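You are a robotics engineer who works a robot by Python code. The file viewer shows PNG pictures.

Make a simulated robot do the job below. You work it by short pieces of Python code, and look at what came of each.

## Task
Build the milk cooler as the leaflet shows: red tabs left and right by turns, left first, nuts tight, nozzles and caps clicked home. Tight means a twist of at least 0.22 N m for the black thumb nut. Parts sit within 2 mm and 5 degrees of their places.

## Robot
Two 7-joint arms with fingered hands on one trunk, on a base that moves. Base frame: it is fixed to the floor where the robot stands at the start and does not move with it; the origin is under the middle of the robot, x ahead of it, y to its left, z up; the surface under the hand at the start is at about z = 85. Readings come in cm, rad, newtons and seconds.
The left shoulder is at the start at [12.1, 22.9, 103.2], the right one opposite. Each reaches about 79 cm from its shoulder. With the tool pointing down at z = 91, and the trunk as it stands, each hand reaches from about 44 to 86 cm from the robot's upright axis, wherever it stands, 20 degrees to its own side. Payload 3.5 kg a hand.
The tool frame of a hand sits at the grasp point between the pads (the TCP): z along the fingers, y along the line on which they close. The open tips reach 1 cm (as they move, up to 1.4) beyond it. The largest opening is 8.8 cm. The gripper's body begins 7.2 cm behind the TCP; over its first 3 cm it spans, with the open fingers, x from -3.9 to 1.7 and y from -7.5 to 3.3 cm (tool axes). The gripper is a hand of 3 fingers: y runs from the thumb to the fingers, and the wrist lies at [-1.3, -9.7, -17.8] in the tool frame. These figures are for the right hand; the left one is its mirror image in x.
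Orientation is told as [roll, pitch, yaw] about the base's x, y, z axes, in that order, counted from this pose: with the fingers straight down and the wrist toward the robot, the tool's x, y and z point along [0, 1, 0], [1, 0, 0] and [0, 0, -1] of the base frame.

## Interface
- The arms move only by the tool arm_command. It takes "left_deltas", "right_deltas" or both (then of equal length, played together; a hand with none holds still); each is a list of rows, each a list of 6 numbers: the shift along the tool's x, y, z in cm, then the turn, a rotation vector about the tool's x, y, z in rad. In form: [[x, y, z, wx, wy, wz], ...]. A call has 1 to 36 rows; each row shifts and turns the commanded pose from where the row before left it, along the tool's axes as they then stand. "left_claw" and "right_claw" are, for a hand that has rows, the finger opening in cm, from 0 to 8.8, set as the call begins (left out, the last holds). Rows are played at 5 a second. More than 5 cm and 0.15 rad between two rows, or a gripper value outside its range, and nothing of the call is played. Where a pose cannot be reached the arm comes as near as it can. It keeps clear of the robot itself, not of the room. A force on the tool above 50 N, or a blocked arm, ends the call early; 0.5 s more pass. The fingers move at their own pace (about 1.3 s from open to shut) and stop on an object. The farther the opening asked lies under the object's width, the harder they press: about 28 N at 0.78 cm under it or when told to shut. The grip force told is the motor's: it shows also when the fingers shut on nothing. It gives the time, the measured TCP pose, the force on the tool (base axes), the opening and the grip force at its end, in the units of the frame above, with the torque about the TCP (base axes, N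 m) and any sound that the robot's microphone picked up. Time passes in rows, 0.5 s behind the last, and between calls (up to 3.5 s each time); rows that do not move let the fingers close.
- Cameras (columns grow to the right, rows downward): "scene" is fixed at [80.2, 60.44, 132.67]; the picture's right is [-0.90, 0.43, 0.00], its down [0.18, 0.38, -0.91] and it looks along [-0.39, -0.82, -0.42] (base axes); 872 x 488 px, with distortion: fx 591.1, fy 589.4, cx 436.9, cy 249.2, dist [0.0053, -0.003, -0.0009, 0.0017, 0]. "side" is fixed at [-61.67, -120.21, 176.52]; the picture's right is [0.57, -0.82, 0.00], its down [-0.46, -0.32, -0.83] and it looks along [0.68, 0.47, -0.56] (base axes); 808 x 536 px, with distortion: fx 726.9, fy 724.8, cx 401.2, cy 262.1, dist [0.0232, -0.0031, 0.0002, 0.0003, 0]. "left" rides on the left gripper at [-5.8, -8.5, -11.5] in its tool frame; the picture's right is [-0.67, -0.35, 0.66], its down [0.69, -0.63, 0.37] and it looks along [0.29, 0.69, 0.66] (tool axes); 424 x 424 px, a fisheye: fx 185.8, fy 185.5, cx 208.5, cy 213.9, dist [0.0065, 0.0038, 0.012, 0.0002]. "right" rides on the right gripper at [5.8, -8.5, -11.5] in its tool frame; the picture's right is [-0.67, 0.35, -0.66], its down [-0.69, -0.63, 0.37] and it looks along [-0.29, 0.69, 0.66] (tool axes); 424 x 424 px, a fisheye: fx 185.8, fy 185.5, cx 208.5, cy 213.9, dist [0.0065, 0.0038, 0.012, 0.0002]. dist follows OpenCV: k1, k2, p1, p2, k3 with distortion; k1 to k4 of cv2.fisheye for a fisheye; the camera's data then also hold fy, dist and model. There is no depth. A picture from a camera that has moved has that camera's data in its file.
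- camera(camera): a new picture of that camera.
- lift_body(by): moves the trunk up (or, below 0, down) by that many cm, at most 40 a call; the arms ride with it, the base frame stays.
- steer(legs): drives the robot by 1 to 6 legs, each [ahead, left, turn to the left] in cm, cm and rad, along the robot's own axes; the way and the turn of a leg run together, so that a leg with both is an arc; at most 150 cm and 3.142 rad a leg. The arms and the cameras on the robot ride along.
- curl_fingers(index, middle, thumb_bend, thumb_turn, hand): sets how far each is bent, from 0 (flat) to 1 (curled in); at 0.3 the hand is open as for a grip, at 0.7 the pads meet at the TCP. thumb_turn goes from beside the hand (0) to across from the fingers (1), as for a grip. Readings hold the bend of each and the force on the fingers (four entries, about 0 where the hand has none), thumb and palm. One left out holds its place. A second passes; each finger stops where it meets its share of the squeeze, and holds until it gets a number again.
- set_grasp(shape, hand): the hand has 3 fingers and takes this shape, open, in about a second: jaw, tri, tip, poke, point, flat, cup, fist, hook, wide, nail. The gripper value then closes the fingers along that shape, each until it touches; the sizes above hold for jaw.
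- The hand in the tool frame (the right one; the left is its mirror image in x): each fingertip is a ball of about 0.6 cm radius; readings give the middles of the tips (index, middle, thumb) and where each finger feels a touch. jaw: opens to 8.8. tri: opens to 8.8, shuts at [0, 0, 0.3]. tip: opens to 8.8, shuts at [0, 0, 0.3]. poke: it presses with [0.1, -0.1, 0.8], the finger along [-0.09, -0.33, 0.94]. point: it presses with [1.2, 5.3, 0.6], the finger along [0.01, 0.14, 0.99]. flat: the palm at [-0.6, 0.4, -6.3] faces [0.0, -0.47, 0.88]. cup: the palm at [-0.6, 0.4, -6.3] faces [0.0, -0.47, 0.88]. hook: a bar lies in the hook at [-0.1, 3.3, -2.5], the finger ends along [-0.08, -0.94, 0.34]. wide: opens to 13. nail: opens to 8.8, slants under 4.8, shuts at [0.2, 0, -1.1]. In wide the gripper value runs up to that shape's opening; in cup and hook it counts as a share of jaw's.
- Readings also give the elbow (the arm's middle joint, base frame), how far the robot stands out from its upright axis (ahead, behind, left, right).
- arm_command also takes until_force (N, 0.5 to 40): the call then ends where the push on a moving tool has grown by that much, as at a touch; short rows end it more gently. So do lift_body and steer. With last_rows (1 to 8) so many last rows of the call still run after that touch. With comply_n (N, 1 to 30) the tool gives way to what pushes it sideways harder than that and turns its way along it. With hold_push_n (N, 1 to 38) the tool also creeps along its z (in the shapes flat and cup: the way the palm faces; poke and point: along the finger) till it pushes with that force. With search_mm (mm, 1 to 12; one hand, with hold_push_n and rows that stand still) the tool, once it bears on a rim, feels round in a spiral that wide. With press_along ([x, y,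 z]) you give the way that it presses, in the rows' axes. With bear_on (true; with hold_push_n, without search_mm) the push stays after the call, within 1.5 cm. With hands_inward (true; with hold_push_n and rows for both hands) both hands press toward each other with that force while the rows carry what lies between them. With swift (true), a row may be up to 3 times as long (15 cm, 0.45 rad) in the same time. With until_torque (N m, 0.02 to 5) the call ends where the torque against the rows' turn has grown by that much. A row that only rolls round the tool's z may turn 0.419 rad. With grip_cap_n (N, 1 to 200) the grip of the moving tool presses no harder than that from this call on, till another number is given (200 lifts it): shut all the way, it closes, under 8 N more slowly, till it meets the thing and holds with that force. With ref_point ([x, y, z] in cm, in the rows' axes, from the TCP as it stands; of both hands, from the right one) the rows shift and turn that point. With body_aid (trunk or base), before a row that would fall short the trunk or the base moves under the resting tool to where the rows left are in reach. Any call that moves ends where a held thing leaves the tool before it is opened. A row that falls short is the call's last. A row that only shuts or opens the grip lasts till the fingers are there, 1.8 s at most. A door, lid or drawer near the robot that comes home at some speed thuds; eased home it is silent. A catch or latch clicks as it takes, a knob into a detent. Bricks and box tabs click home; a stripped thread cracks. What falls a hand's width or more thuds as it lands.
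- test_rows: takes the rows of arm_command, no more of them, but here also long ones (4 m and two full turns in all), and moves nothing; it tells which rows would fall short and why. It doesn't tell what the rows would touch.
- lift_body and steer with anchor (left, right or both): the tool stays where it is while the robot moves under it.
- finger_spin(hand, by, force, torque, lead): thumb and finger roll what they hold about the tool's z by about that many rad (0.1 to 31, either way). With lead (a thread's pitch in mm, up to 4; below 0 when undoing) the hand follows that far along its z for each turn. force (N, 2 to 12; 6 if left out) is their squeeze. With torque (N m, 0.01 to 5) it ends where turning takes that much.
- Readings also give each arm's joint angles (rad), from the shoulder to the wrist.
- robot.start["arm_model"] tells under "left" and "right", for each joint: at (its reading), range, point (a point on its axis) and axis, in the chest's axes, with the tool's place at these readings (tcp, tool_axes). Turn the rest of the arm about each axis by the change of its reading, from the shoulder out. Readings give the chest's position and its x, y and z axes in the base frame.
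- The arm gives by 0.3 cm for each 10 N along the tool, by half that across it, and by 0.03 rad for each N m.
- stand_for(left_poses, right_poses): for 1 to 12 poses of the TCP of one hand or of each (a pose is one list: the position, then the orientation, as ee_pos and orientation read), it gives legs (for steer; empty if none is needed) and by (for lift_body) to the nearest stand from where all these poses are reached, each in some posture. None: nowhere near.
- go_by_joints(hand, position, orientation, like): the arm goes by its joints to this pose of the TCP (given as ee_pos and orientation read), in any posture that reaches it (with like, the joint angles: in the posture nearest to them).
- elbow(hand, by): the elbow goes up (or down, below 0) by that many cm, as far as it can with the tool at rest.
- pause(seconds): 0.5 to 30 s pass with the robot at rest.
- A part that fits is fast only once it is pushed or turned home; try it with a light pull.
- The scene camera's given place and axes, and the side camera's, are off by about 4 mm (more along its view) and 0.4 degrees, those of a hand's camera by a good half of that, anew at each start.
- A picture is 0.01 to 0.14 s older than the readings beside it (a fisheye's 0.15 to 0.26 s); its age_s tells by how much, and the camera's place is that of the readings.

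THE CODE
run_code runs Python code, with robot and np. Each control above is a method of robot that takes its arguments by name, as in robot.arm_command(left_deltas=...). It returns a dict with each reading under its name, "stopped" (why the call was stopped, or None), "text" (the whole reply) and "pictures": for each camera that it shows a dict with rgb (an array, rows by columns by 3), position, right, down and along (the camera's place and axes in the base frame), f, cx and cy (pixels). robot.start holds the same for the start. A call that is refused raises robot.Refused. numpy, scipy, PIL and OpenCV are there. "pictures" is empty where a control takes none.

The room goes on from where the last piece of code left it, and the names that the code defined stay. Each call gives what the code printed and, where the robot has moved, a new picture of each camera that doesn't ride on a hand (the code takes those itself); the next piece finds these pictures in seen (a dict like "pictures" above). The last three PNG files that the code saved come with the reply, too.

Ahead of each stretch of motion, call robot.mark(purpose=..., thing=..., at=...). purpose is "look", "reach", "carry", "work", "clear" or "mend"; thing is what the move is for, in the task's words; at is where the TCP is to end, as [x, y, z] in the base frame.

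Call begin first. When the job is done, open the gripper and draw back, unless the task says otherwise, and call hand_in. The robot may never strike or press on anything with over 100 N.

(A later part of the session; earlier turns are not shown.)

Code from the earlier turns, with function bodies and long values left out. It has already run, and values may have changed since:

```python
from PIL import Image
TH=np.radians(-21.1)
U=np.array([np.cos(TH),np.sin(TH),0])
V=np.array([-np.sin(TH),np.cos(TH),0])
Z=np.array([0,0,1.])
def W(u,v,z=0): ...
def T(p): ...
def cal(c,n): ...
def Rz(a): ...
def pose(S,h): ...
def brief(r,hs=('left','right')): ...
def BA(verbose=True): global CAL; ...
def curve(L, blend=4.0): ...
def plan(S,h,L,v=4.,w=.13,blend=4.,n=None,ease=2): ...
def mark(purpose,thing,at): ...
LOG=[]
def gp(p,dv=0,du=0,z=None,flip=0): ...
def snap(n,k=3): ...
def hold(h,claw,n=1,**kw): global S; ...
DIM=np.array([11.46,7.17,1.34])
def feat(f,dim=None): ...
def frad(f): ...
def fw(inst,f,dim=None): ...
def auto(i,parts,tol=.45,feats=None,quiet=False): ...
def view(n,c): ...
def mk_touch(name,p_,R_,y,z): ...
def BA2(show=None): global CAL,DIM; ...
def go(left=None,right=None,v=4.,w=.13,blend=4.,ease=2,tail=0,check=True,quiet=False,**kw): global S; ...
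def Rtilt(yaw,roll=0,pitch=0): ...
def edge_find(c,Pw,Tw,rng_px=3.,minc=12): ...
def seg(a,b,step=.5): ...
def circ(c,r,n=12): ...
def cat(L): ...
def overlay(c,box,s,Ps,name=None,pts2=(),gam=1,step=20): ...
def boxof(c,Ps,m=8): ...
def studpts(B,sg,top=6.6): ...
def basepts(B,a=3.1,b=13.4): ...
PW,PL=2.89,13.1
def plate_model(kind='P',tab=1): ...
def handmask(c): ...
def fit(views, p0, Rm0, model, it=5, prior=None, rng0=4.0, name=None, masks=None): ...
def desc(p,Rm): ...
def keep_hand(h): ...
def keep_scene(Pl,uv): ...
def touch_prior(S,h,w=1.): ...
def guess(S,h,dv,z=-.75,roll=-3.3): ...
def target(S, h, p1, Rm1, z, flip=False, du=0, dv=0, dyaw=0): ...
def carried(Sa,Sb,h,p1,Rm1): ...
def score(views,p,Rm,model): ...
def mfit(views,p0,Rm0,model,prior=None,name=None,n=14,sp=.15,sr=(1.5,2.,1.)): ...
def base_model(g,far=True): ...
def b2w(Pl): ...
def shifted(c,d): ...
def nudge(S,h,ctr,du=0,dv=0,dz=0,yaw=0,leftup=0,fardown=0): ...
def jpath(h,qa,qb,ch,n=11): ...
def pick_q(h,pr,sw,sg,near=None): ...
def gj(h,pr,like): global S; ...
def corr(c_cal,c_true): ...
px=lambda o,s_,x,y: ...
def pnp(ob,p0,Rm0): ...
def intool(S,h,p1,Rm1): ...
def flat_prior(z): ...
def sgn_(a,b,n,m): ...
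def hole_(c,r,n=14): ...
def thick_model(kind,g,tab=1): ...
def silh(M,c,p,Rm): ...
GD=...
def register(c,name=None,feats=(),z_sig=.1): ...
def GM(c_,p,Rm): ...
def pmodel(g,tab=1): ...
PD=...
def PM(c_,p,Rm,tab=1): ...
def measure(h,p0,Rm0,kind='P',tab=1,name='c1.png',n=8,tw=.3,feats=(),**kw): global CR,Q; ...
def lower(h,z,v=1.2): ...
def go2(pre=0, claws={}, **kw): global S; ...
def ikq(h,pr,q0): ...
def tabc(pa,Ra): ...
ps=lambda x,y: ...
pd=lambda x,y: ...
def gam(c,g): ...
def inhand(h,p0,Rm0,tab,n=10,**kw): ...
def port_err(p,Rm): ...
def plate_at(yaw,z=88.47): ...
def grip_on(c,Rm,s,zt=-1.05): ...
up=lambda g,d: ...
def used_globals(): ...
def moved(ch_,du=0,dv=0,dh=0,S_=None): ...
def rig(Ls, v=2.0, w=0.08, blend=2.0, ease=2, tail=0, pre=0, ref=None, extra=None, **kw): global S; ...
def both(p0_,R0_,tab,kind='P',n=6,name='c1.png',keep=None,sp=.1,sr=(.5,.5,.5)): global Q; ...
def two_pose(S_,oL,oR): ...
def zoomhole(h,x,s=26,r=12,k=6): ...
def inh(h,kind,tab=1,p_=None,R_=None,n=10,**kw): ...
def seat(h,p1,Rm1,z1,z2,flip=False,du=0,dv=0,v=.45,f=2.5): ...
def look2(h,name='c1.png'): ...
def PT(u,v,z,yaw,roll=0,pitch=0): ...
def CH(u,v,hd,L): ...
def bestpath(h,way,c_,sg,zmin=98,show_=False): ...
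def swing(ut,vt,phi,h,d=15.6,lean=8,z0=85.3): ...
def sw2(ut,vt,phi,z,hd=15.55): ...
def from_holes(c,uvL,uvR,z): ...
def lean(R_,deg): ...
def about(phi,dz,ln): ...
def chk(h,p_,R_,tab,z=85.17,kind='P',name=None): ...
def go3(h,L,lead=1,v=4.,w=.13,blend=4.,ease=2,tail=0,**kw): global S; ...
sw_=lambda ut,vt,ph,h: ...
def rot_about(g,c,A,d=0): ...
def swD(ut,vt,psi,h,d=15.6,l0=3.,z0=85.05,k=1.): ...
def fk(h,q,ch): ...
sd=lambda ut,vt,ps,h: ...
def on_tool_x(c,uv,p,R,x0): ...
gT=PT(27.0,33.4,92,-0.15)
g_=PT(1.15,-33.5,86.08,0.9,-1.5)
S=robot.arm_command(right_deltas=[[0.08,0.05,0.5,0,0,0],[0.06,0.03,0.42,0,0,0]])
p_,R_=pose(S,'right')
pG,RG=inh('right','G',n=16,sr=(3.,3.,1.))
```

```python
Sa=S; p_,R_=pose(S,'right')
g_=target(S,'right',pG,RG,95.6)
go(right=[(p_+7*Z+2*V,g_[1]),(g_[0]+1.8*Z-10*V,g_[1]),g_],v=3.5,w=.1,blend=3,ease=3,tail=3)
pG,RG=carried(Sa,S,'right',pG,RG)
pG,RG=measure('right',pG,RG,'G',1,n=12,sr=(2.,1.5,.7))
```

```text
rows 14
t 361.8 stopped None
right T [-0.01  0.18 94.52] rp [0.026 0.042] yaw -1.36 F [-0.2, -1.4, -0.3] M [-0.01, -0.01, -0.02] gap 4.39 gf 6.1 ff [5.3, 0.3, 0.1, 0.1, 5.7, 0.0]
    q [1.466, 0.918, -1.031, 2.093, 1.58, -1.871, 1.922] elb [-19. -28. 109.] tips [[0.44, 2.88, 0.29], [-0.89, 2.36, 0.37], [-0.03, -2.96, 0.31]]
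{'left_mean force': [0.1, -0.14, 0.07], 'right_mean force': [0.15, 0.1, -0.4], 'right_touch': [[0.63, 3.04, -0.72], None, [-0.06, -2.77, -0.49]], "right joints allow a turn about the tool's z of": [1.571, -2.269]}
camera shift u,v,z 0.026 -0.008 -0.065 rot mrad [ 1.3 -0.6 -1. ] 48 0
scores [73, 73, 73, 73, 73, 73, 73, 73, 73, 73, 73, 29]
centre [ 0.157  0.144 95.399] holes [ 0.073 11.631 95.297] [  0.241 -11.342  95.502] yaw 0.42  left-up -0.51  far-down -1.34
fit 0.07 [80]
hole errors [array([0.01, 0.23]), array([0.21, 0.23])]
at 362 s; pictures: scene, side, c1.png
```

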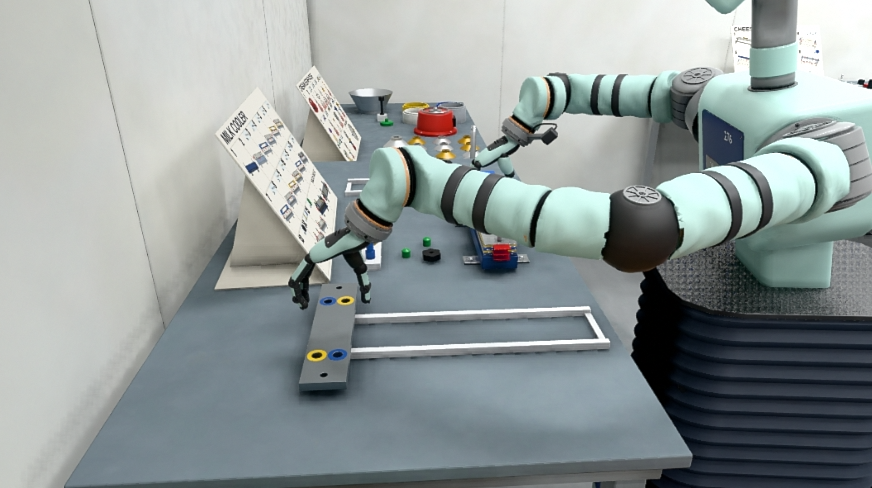

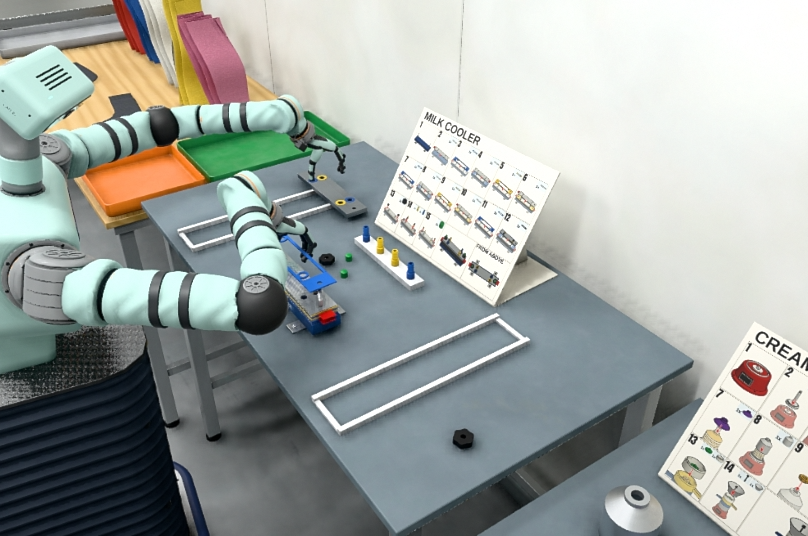

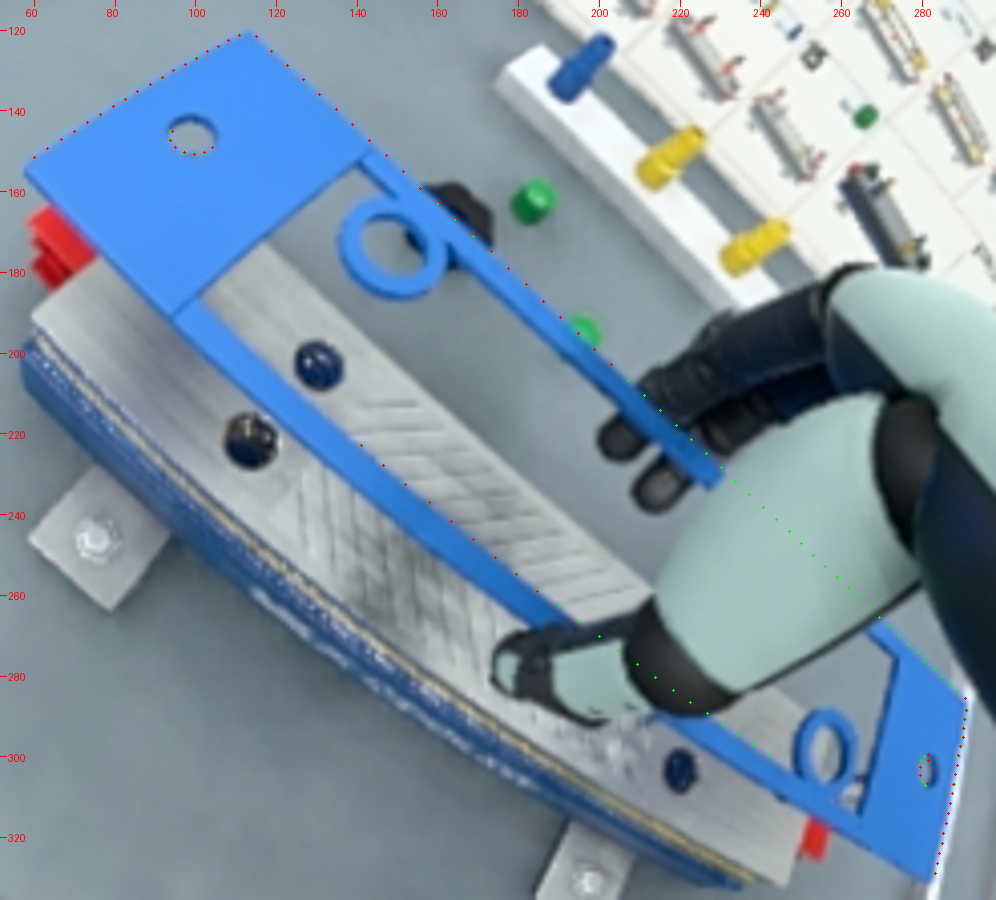

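```python
Sa=S
g_=target(S,'right',pG,RG,95.22)
go(right=[g_],v=.3,w=.02,ease=0,tail=2)
pG,RG=carried(Sa,S,'right',pG,RG); desc(pG,RG)
pG,RG=measure('right',pG,RG,'G',1,n=8,sr=(1.,1.,.5))
```

```text
rows 2
t 362.9 stopped None
right T [-0.08 -0.06 94.35] rp [0.036 0.062] yaw -1.99 F [0.7, -1.0, -0.3] M [-0.02, -0.01, 0.01] gap 4.39 gf 5.8 ff [5.3, 0.3, 0.0, 0.0, 5.7, 0.1]
    q [1.461, 0.925, -1.026, 2.086, 1.595, -1.862, 1.916] elb [-19. -28. 109.] tips [[0.44, 2.88, 0.29], [-0.89, 2.36, 0.37], [-0.03, -2.96, 0.31]]
{'left_mean force': [-0.56, -0.17, 0.13], 'right_mean force': [0.13, 0.22, -0.74], 'right_touch': [[0.59, 2.93, -0.78], None, [0.04, -2.79, -0.5]], "right joints allow a turn about the tool's z of": [1.571, -2.269]}
centre [ 0.096 -0.111 95.226] holes [ 0.144 11.376 95.245] [  0.049 -11.598  95.206] yaw -0.24  left-up 0.10  far-down -0.21
camera shift u,v,z -0.064 -0.033 -0.241 rot mrad [ 0.6 -1.8 -0.6] 48 0
scores [72, 72, 72, 72, 72, 72, 49, 49]
centre [ 0.082 -0.254 95.196] holes [ 0.095 11.233 95.213] [  0.068 -11.741  95.179] yaw -0.07  left-up 0.09  far-down -0.17
fit 0.07 [76]
hole errors [array([ 0.03, -0.16]), array([ 0.04, -0.16])]
at 363 s; pictures: scene, side, c1.png
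```

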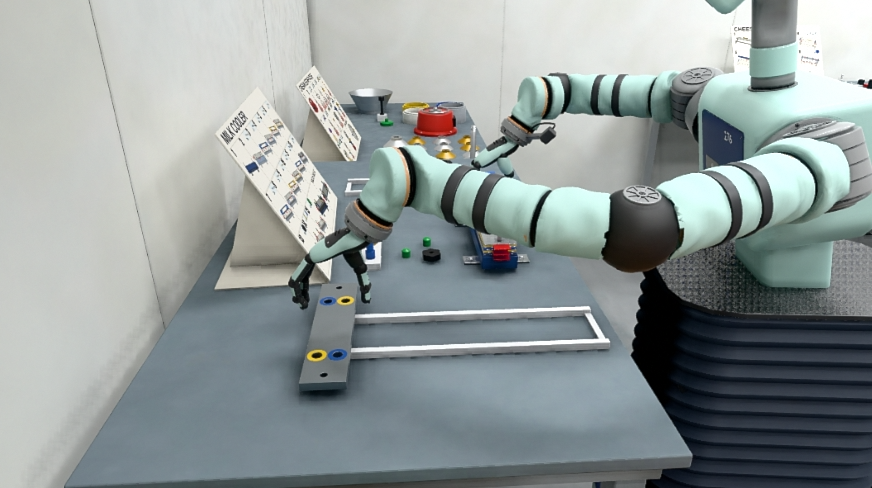

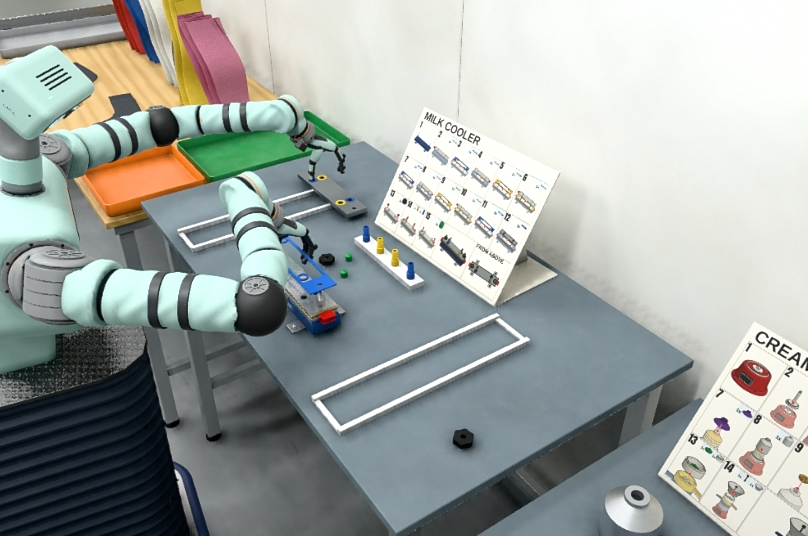

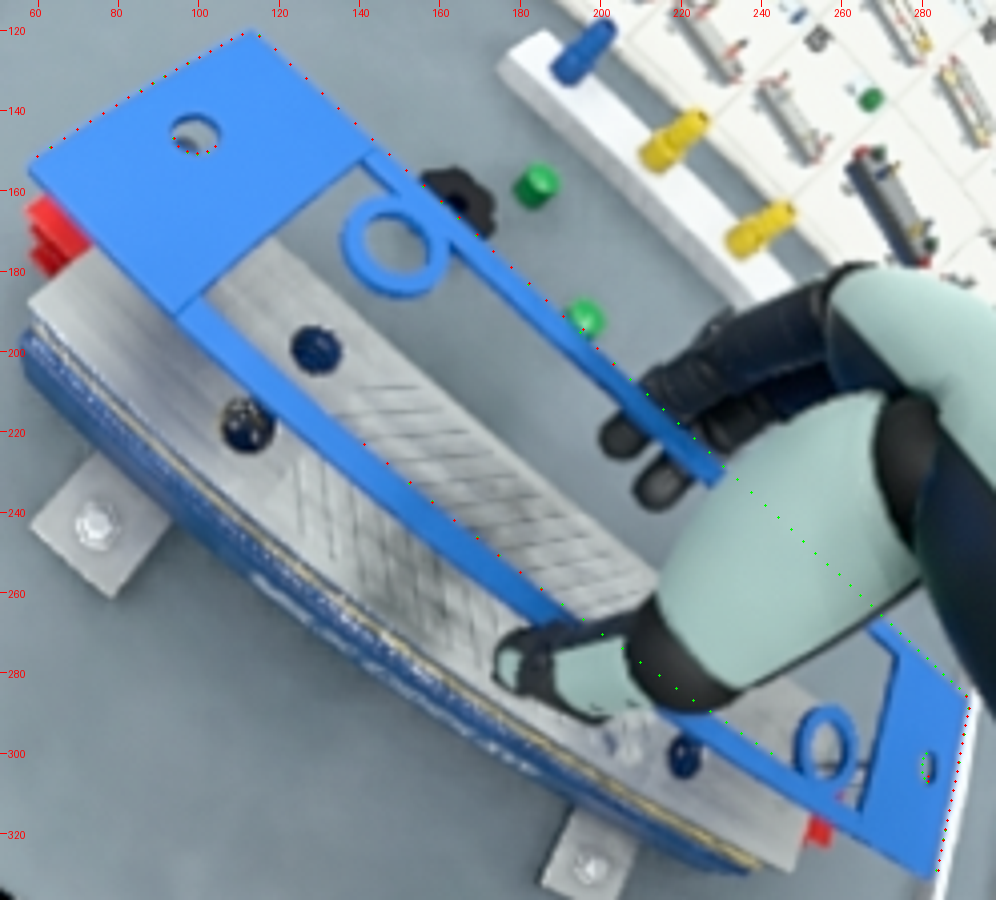

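```python
Sa=S
seat('right',pG,RG,95.12,93.8,dv=-0.03,v=.35)
pG,RG=carried(Sa,S,'right',pG,RG); desc(pG,RG)
pG,RG=measure('right',pG,RG,'G',1,n=14,sr=(3.,2.,.5))
```

```text
rows 6
t 364.4 stopped None
right T [-0.15  0.02 92.79] rp [0.037 0.071] yaw -1.88 F [-0.2, -0.3, -0.5] M [-0.03, 0.03, -0.01] gap 4.37 gf 6.4 ff [5.3, 0.4, 0.1, 0.0, 5.5, 0.1]
    q [1.433, 0.915, -1.04, 2.082, 1.562, -1.847, 1.913] elb [-19. -28. 108.] tips [[0.44, 2.88, 0.29], [-0.89, 2.36, 0.37], [-0.03, -2.96, 0.31]]
{'right_touch': [[0.61, 3.0, -0.85], None, [-0.05, -2.87, -0.53]], "right joints allow a turn about the tool's z of": [1.571, -2.269]}
centre [ 0.026 -0.172 93.634] holes [ 0.017 11.315 93.666] [  0.034 -11.659  93.602] yaw 0.04  left-up 0.16  far-down 0.34
camera shift u,v,z 0.096 -0.007 -0.05 rot mrad [ 2.6 -0.3 -1.1] 48 0
scores [72, 72, 72, 64, 62, 62, 45, 41, 40, 37, 37, 33, 31, 22]
centre [ 0.028 -0.084 93.877] holes [ 0.054 11.401 94.038] [  0.001 -11.57   93.717] yaw -0.13  left-up 0.80  far-down 0.28
fit 0.1 [80]
hole errors [array([-0.01,  0.  ]), array([-0.03,  0.01])]
at 364 s; pictures: scene, side, c1.png
```

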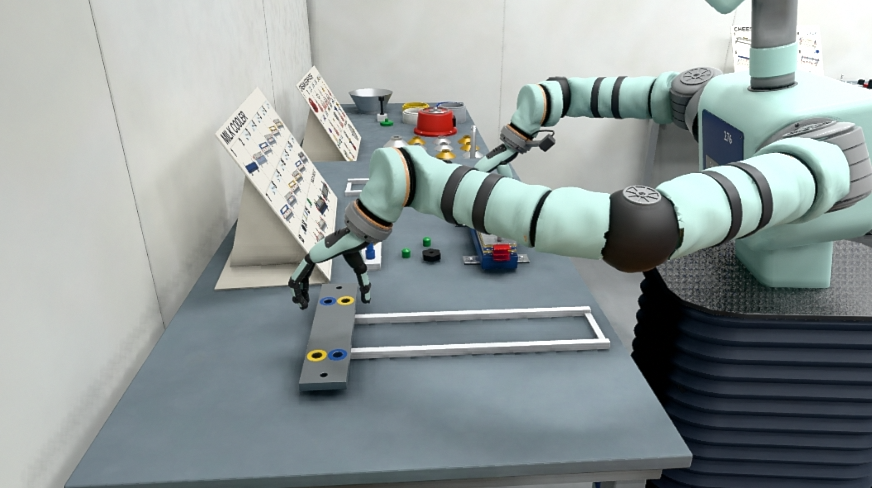

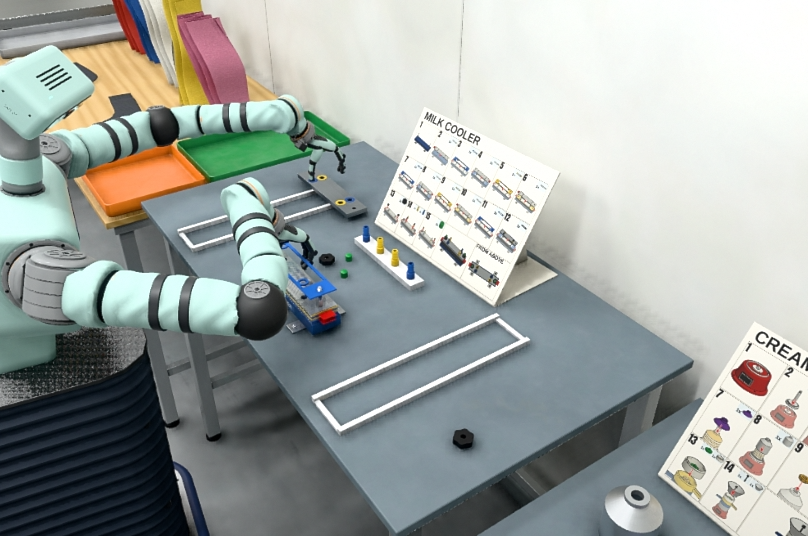

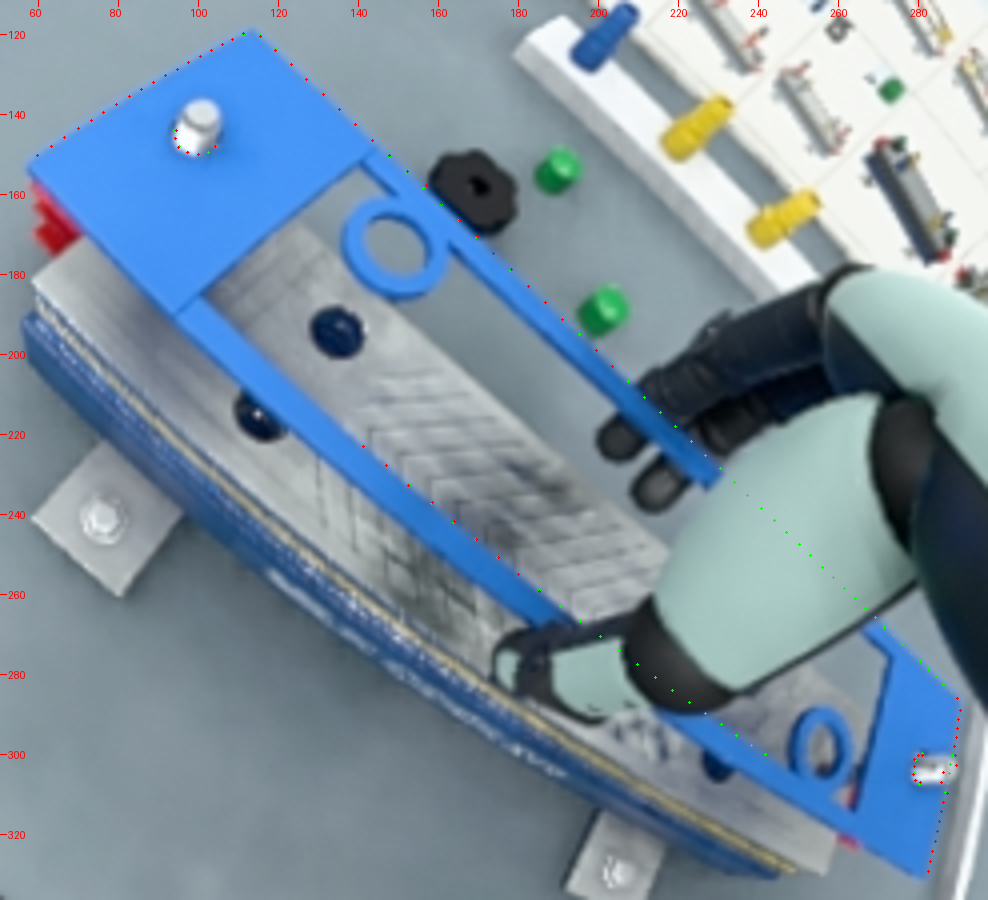

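```python
Sa=S
lower('right',91.35,v=.8)
pG,RG=carried(Sa,S,'right',pG,RG)
pG,RG=measure('right',pG,RG,'G',1,n=10,sr=(2.5,2.,.5))
if abs(np.degrees(np.arcsin(RG[2,1])))<3:
    mark('clear','last blue gasket',W(0,0,91.35))
    hold('right',6.9,1,grip_cap_n=10)
    r=snap('right'); Image.fromarray(r['rgb']).resize((1060,1060),Image.BICUBIC).save('b.png')
```

```text
rows 3
t 365.6 stopped None
right T [-0.1   0.1  91.31] rp [0.037 0.071] yaw -1.88 F [0.4, 1.0, -1.3] M [0.01, 0.0, 0.02] gap 4.37 gf 6.0 ff [5.3, 0.4, 0.0, 0.0, 5.6, 0.0]
    q [1.388, 0.897, -1.035, 2.08, 1.513, -1.843, 1.906] elb [-19. -28. 107.] tips [[0.44, 2.88, 0.29], [-0.89, 2.36, 0.37], [-0.03, -2.96, 0.31]]
{'right_touch': [[0.59, 2.97, -0.93], [-0.87, 3.01, -0.88], [-0.05, -2.77, -0.57]], "right joints allow a turn about the tool's z of": [1.571, -2.443]}
camera shift u,v,z 0.041 -0.023 -0.056 rot mrad [ 1.8 -0.8 -1.1] 48 0
scores [65, 65, 65, 65, 65, 65, 65, 55, 40, 15]
centre [ 0.009 -0.086 92.303] holes [ 0.044 11.401 92.231] [ -0.026 -11.572  92.376] yaw -0.17  left-up -0.36  far-down 0.40
fit 0.13 [77]
hole errors [array([-0.02,  0.  ]), array([-0.05,  0.  ])]
t 366.8 stopped None
right T [-0.08  0.11 91.31] rp [0.037 0.071] yaw -1.88 F [-0.9, -0.7, -0.8] M [-0.01, 0.01, 0.02] gap 6.97 gf 0.1 ff [0.1, 0.1, 0.0, 0.0, 0.1, 0.1]
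    q [1.388, 0.897, -1.035, 2.08, 1.513, -1.843, 1.904] elb [-19. -28. 107.] tips [[0.55, 3.95, 0.24], [-0.9, 3.95, 0.26], [0.03, -4.16, 0.29]]
{'left_mean force': [0.14, -0.33, 0.08], 'right_mean force': [-0.18, -0.07, -0.24], "right joints allow a turn about the tool's z of": [1.571, -2.443]}
at 367 s; pictures: scene, side, c1.png, b.png
```

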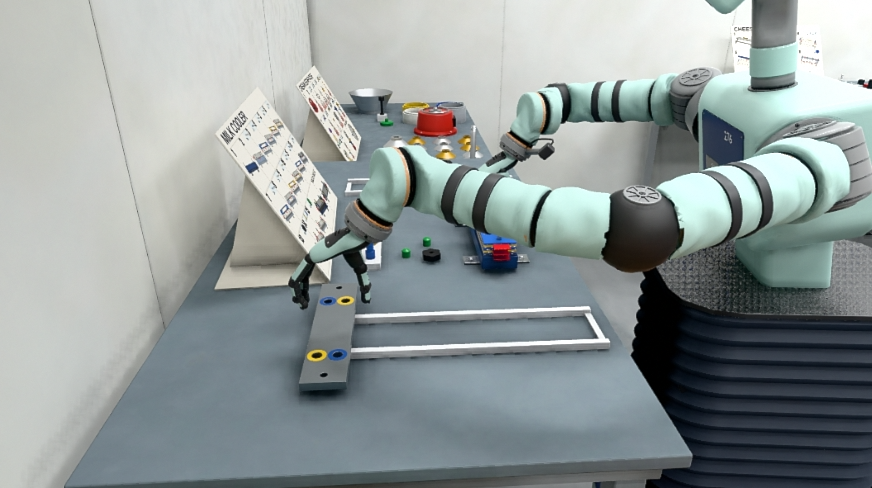

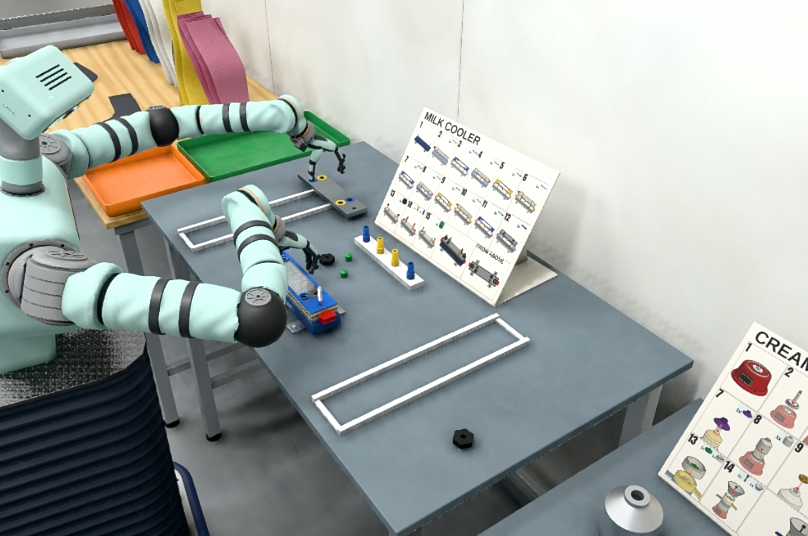

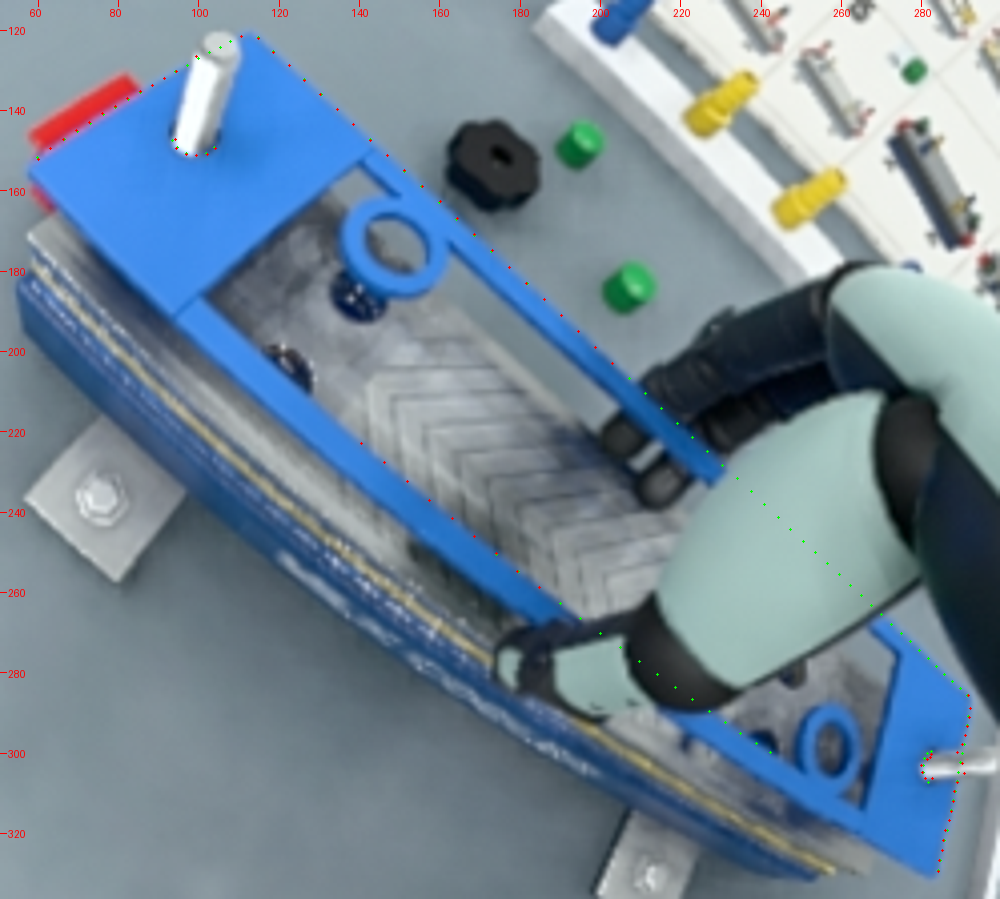

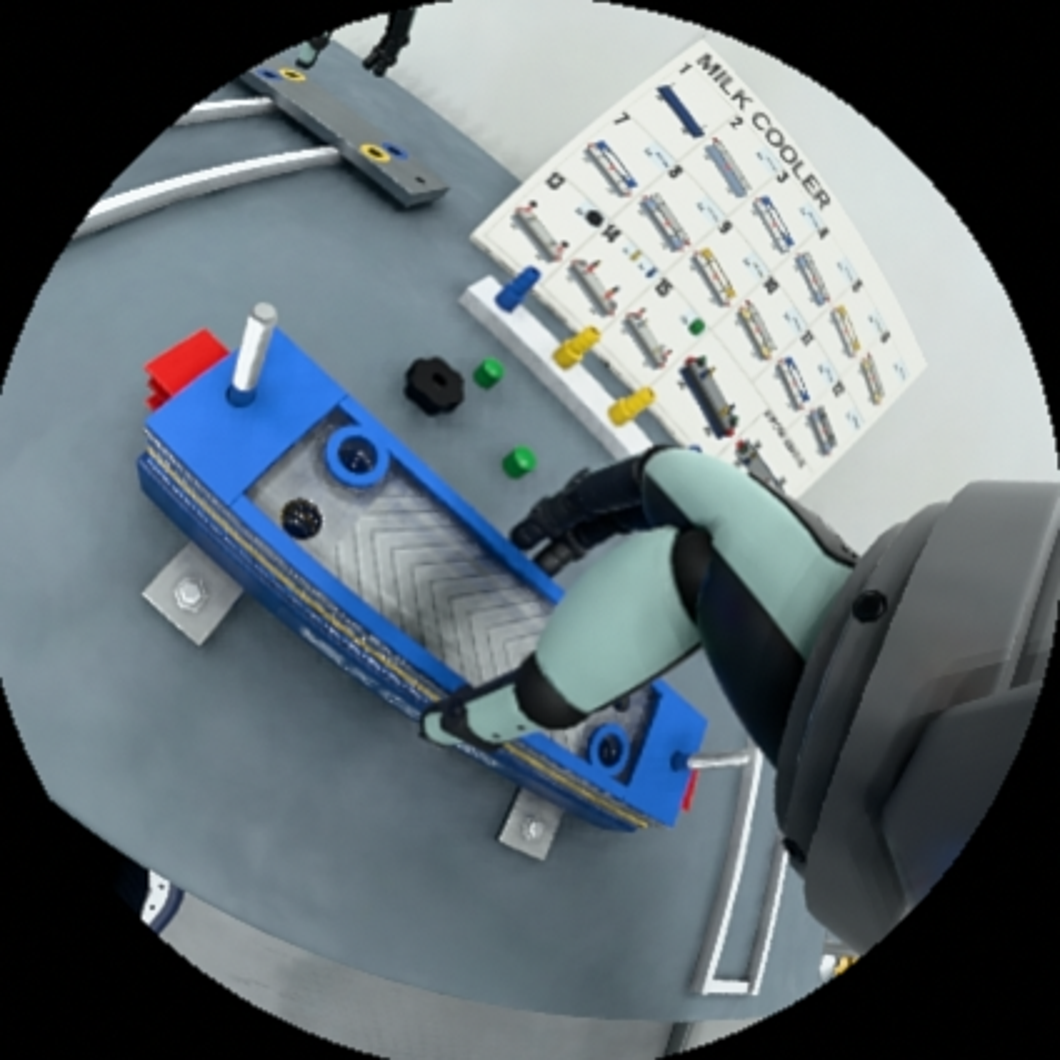

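```python
print(DIM,PD,PL,PW,GD)
r=snap('left'); Image.fromarray(r['rgb']).resize((1060,1060),Image.BICUBIC).save('b.png')
```

```text
[11.487  7.198  1.344] [ 2.916 12.992  0.422  0.647  0.111] 13.1 2.89 [ 2.903 12.985  2.29   8.969  0.022  0.455]
at 367 s; pictures: b.png
```

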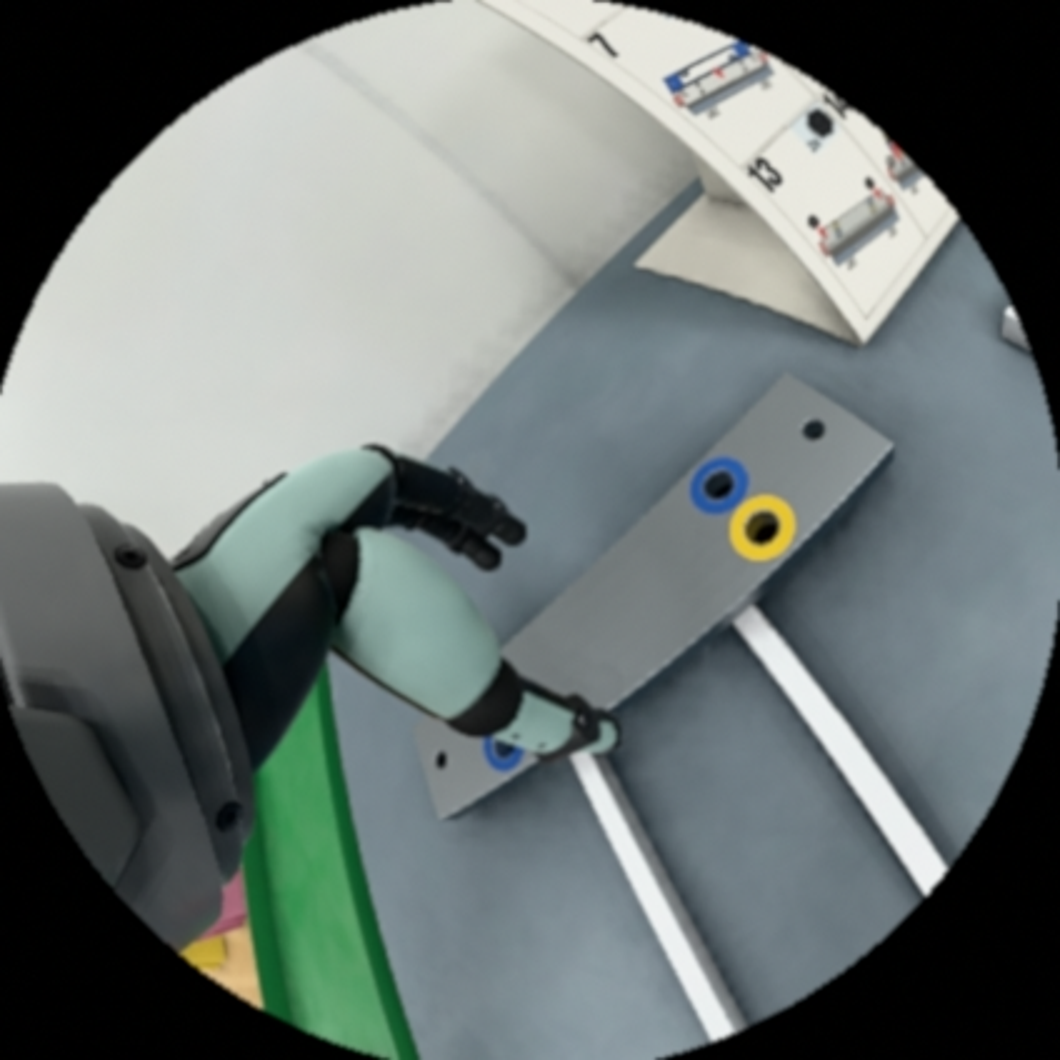

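```python
def circ(cx,cy,r,n):
    t=np.linspace(0,2*np.pi,n,endpoint=False)
    return np.c_[cx+r*np.cos(t),cy+r*np.sin(t),0*t],np.c_[-np.sin(t),np.cos(t),0*t]
TD=dict(rh=.43,rp=.62,rr=1.27)
def TM(c_,p,Rm,edges=True):
    Ps,Ts=[],[]
    for s in (1,-1):
        a,b=circ(0,s*DIM[0],TD['rh'],14); Ps.append(a); Ts.append(b)
        for k in (1,-1):
            for r_,n in ((TD['rr'],24),(TD['rp'],14)):
                a,b=circ(k*DIM[2],s*DIM[1],r_,n); keep=np.abs(a[:,0])>.35; Ps.append(a[keep]); Ts.append(b[keep])
        if edges:
            y=np.linspace(-12.5,12.5,26); Ps.append(np.c_[0*y+s*2.915,y,0*y]); Ts.append(np.tile([0,1.,0],(len(y),1)))
            x=np.linspace(-2.5,2.5,8); Ps.append(np.c_[x,0*x+s*13.0,0*x]); Ts.append(np.tile([1.,0,0],(len(x),1)))
    return np.concatenate(Ps),np.concatenate(Ts)
c=cal(snap('left',4),'left')
pT,RT=from_holes(c,(441/2.5,760/2.5),(813/2.5,429/2.5),87.32)
pT,RT=mfit([(c,1,keep_hand('left'))],pT,RT,TM(c,pT,RT),flat_prior(87.32),'c1.png',n=5,sp=.1,sr=(.1,.1,.4)); intool(S,'left',pT,RT)
cs=cal(snap('scene',4),'scene')
_=mfit([(cs,1,None)],pT,RT,TM(cs,pT,RT),flat_prior(87.32),'c2.png',n=5,sp=.1,sr=(.1,.1,.4))
```

```text
hole span 22.85
scores [134, 134, 134, 134, 134]
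centre [27.592 33.283 87.256] holes [27.657 44.77  87.255] [27.528 21.796 87.258] yaw -0.32  left-up -0.01  far-down -0.09
fit 0.17 [157]
in tool: centre [-0.308  0.82   4.801] long axis [1.    0.008 0.001] across [-0.008  1.    -0.005]
scores [182, 182, 182, 182, 182]
centre [27.558 33.347 87.312] holes [27.591 44.833 87.3  ] [27.525 21.86  87.323] yaw -0.16  left-up -0.06  far-down 0.05
fit 0.15 [220]
at 367 s; pictures: c1.png, c2.png
```

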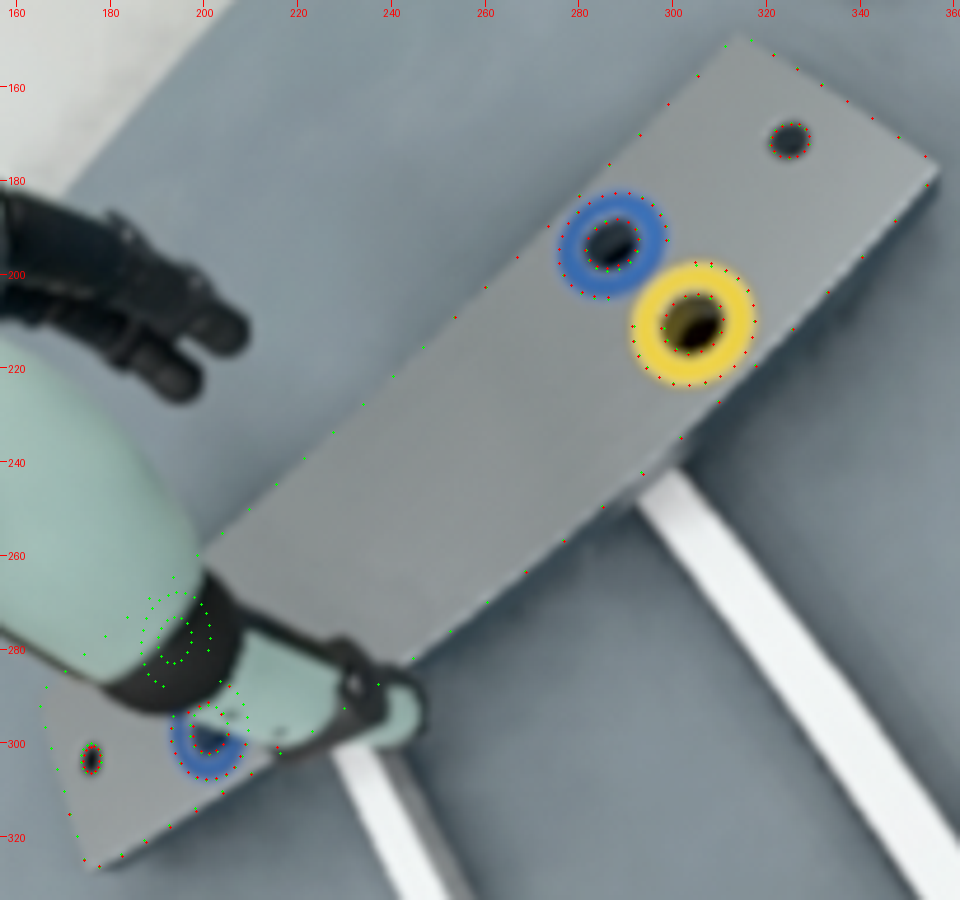

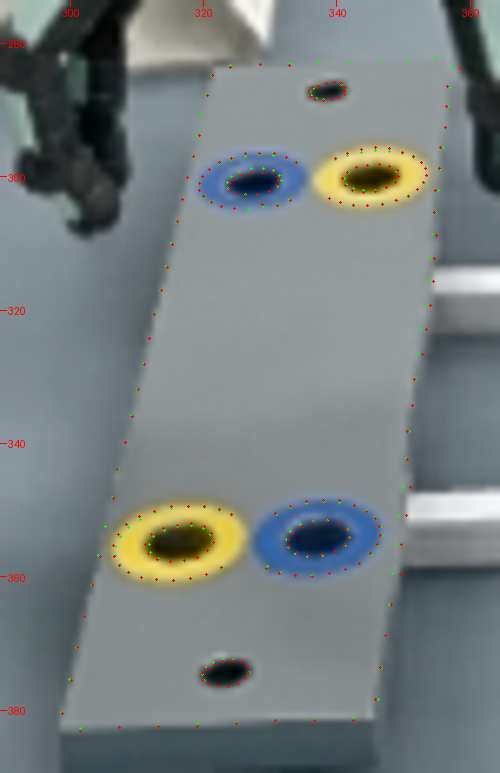

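```python
p_,R_=pose(S,'right')
gT=PT(27.5,33.4,86.2,-0.25)
gN=PT(3.5,-49.5,93,-30)
mark('reach','top plate',gT[0])
go(right=[(p_+6*Z,R_),PT(1,-14,98,-5),gN],left=[up(gT,3.5),up(gT,0.9)],v=4.8,blend=3,ease=2,tail=1,left_claw=7.2,right_claw=5.5,grip_cap_n=200)
c=cal(snap('left',3),'left'); pT,RT=mfit([(c,1,keep_hand('left'))],pT,RT,TM(c,pT,RT),flat_prior(87.32),'c1.png',n=5,sp=.1,sr=(.1,.1,.4)); intool(S,'left',pT,RT)
r=snap('right'); Image.fromarray(r['rgb']).resize((1060,1060),Image.BICUBIC).save('b.png')
```

```text
rows 14
t 370.9 stopped None
left T [27.55 33.25 87.14] rp [ 0.003 -0.003] yaw 0.13 F [0.1, -0.2, 0.2] M [0.03, 0.01, 0.0] gap 6.93 gf 0.1 ff [0.1, 0.0, 0.0, 0.1, 0.1, 0.0]
    q [1.365, 0.848, -0.991, 1.025, 1.309, -1.215, 1.009] elb [ -8.  48. 106.] tips [[-0.52, 4.13, 0.29], [0.93, 4.21, 0.28], [0.01, -4.3, 0.27]]
right T [  3.43 -49.58  93.42] rp [-0.005 -0.003] yaw -30.18 F [-0.1, 0.2, 0.4] M [-0.02, -0.02, -0.02] gap 5.42 gf 0.0 ff [0.0, 0.0, 0.0, 0.0, 0.1, 0.1]
    q [0.993, 1.429, -0.658, 1.194, 1.588, -1.223, 0.77] elb [-34. -38. 110.] tips [[0.49, 3.41, 0.3], [-0.91, 3.25, 0.24], [-0.02, -3.44, 0.2]]
{"left joints allow a turn about the tool's z of": [0.873, -1.047], "right joints allow a turn about the tool's z of": [1.571, -0.873]}
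scores [128, 128, 128, 128, 128]
centre [27.555 33.322 87.238] holes [27.584 44.809 87.249] [27.525 21.835 87.227] yaw -0.15  left-up 0.05  far-down -0.25
fit 0.18 [152]
in tool: centre [ 0.076  0.007 -0.098] long axis [1.    0.005 0.002] across [-0.005  1.    -0.001]
at 371 s; pictures: scene, side, c1.png, b.png
```

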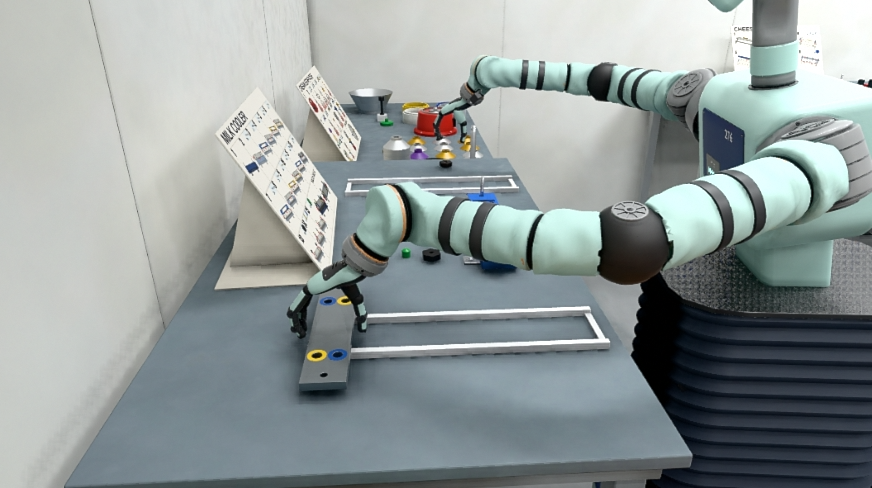

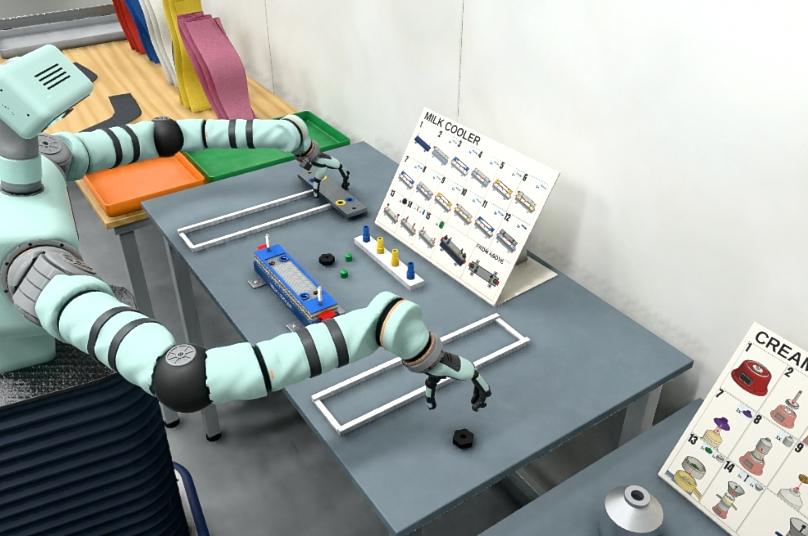

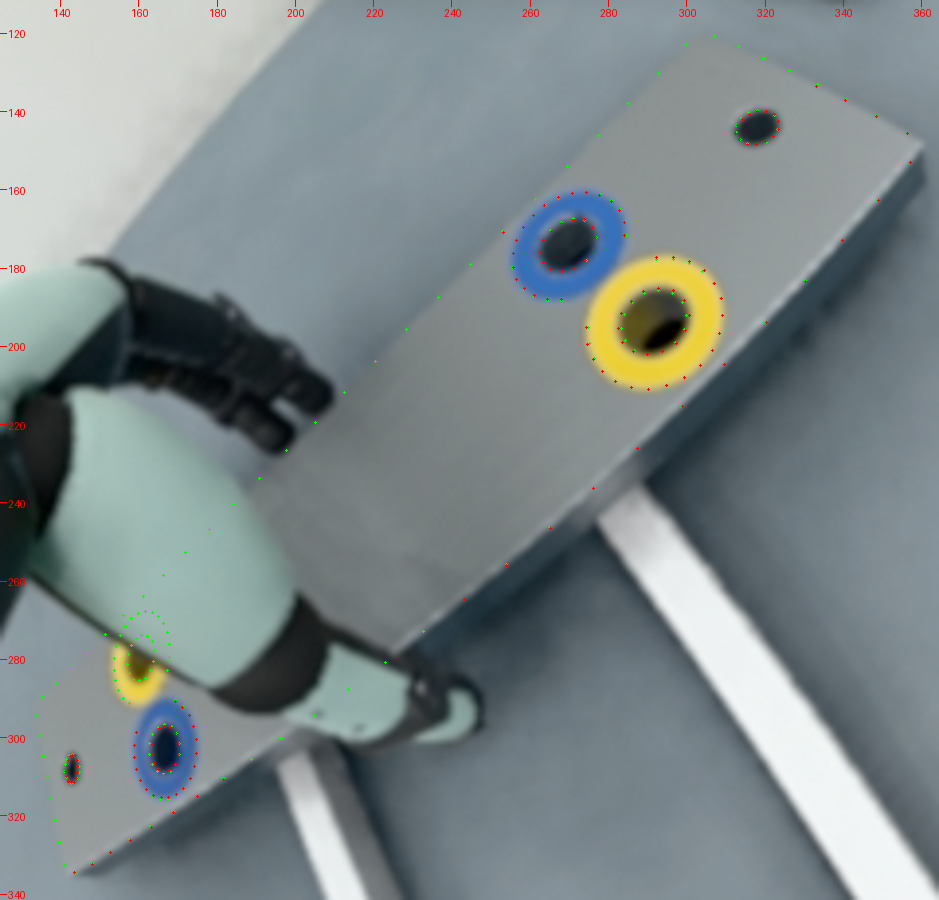

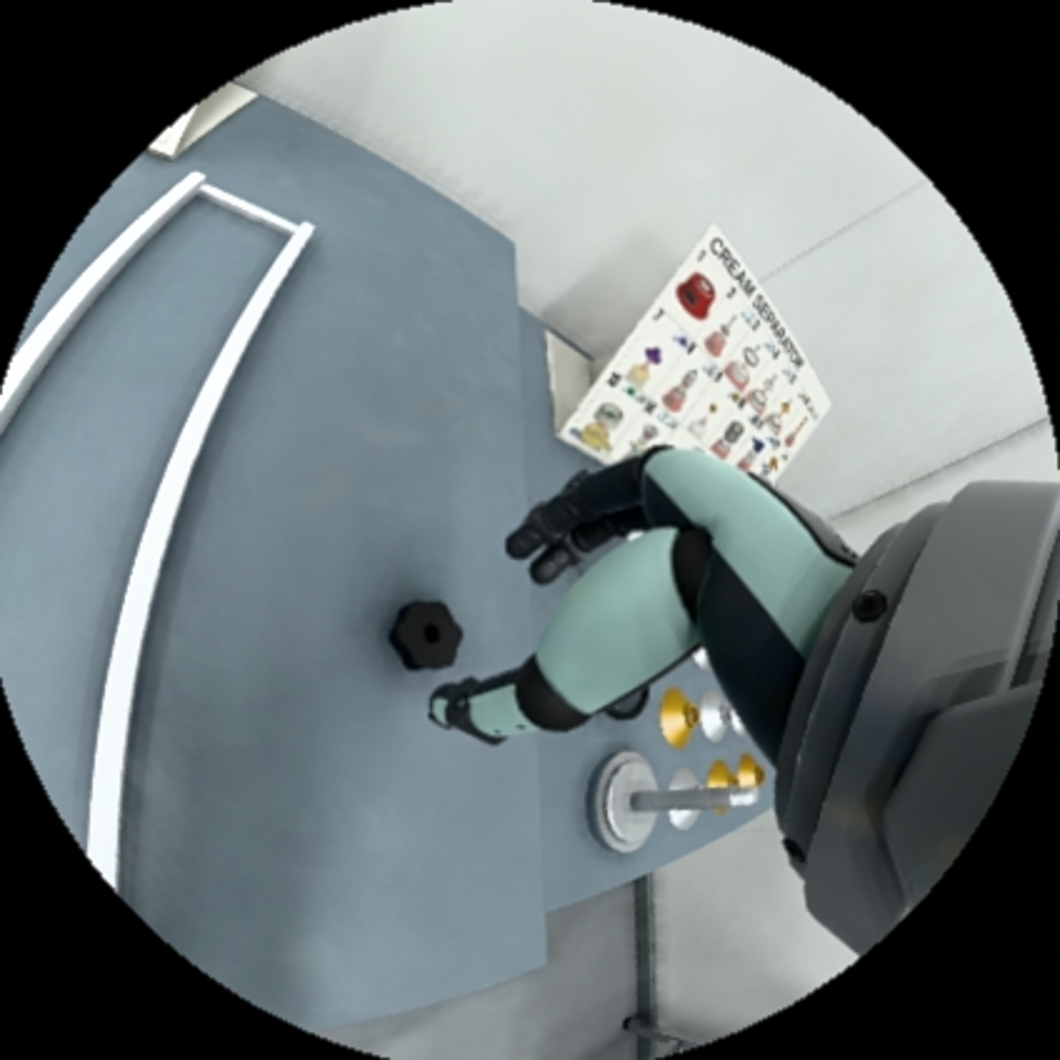

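```python
S=robot.arm_command(left_deltas=[[0.1,0.0,0.55,0,0,0],[0.05,0.0,0.45,0,0,0.003]]); LOG.append(S); brief(S,['left'])
hold('left',3.5,1,grip_cap_n=20)
```

```text
t 371.7 stopped None
left T [27.51 33.45 85.96] rp [ 0.003 -0.001] yaw -0.5 F [0.0, 0.4, -0.7] M [0.0, -0.01, 0.01] gap 6.93 gf 0.0 ff [0.0, 0.0, 0.0, 0.1, 0.0, 0.0]
    q [1.347, 0.841, -0.991, 1.014, 1.299, -1.187, 0.99] elb [ -8.  48. 106.] tips [[-0.52, 4.13, 0.29], [0.93, 4.21, 0.28], [0.01, -4.3, 0.27]]
{"left joints allow a turn about the tool's z of": [0.873, -1.047]}
t 372.9 stopped None
left T [27.7  33.4  85.95] rp [ 0.003 -0.001] yaw -0.5 F [3.8, -2.1, -0.3] M [0.01, 0.0, 0.01] gap 4.73 gf 19.6 ff [14.2, 7.8, 0.1, 0.0, 17.8, 0.0]
    q [1.347, 0.843, -0.991, 1.014, 1.297, -1.185, 0.988] elb [ -8.  48. 106.] tips [[-0.45, 3.21, 0.29], [0.87, 3.15, 0.24], [0.03, -2.87, 0.21]]
{'left_mean force': [2.03, -0.88, 0.04], 'left_touch': [[-0.57, 3.1, -0.21], [0.87, 3.05, 0.2], [0.01, -2.77, -0.17]], 'right_mean force': [-0.1, 0.04, -0.04], "left joints allow a turn about the tool's z of": [0.873, -1.047]}
at 373 s; pictures: scene, side
```

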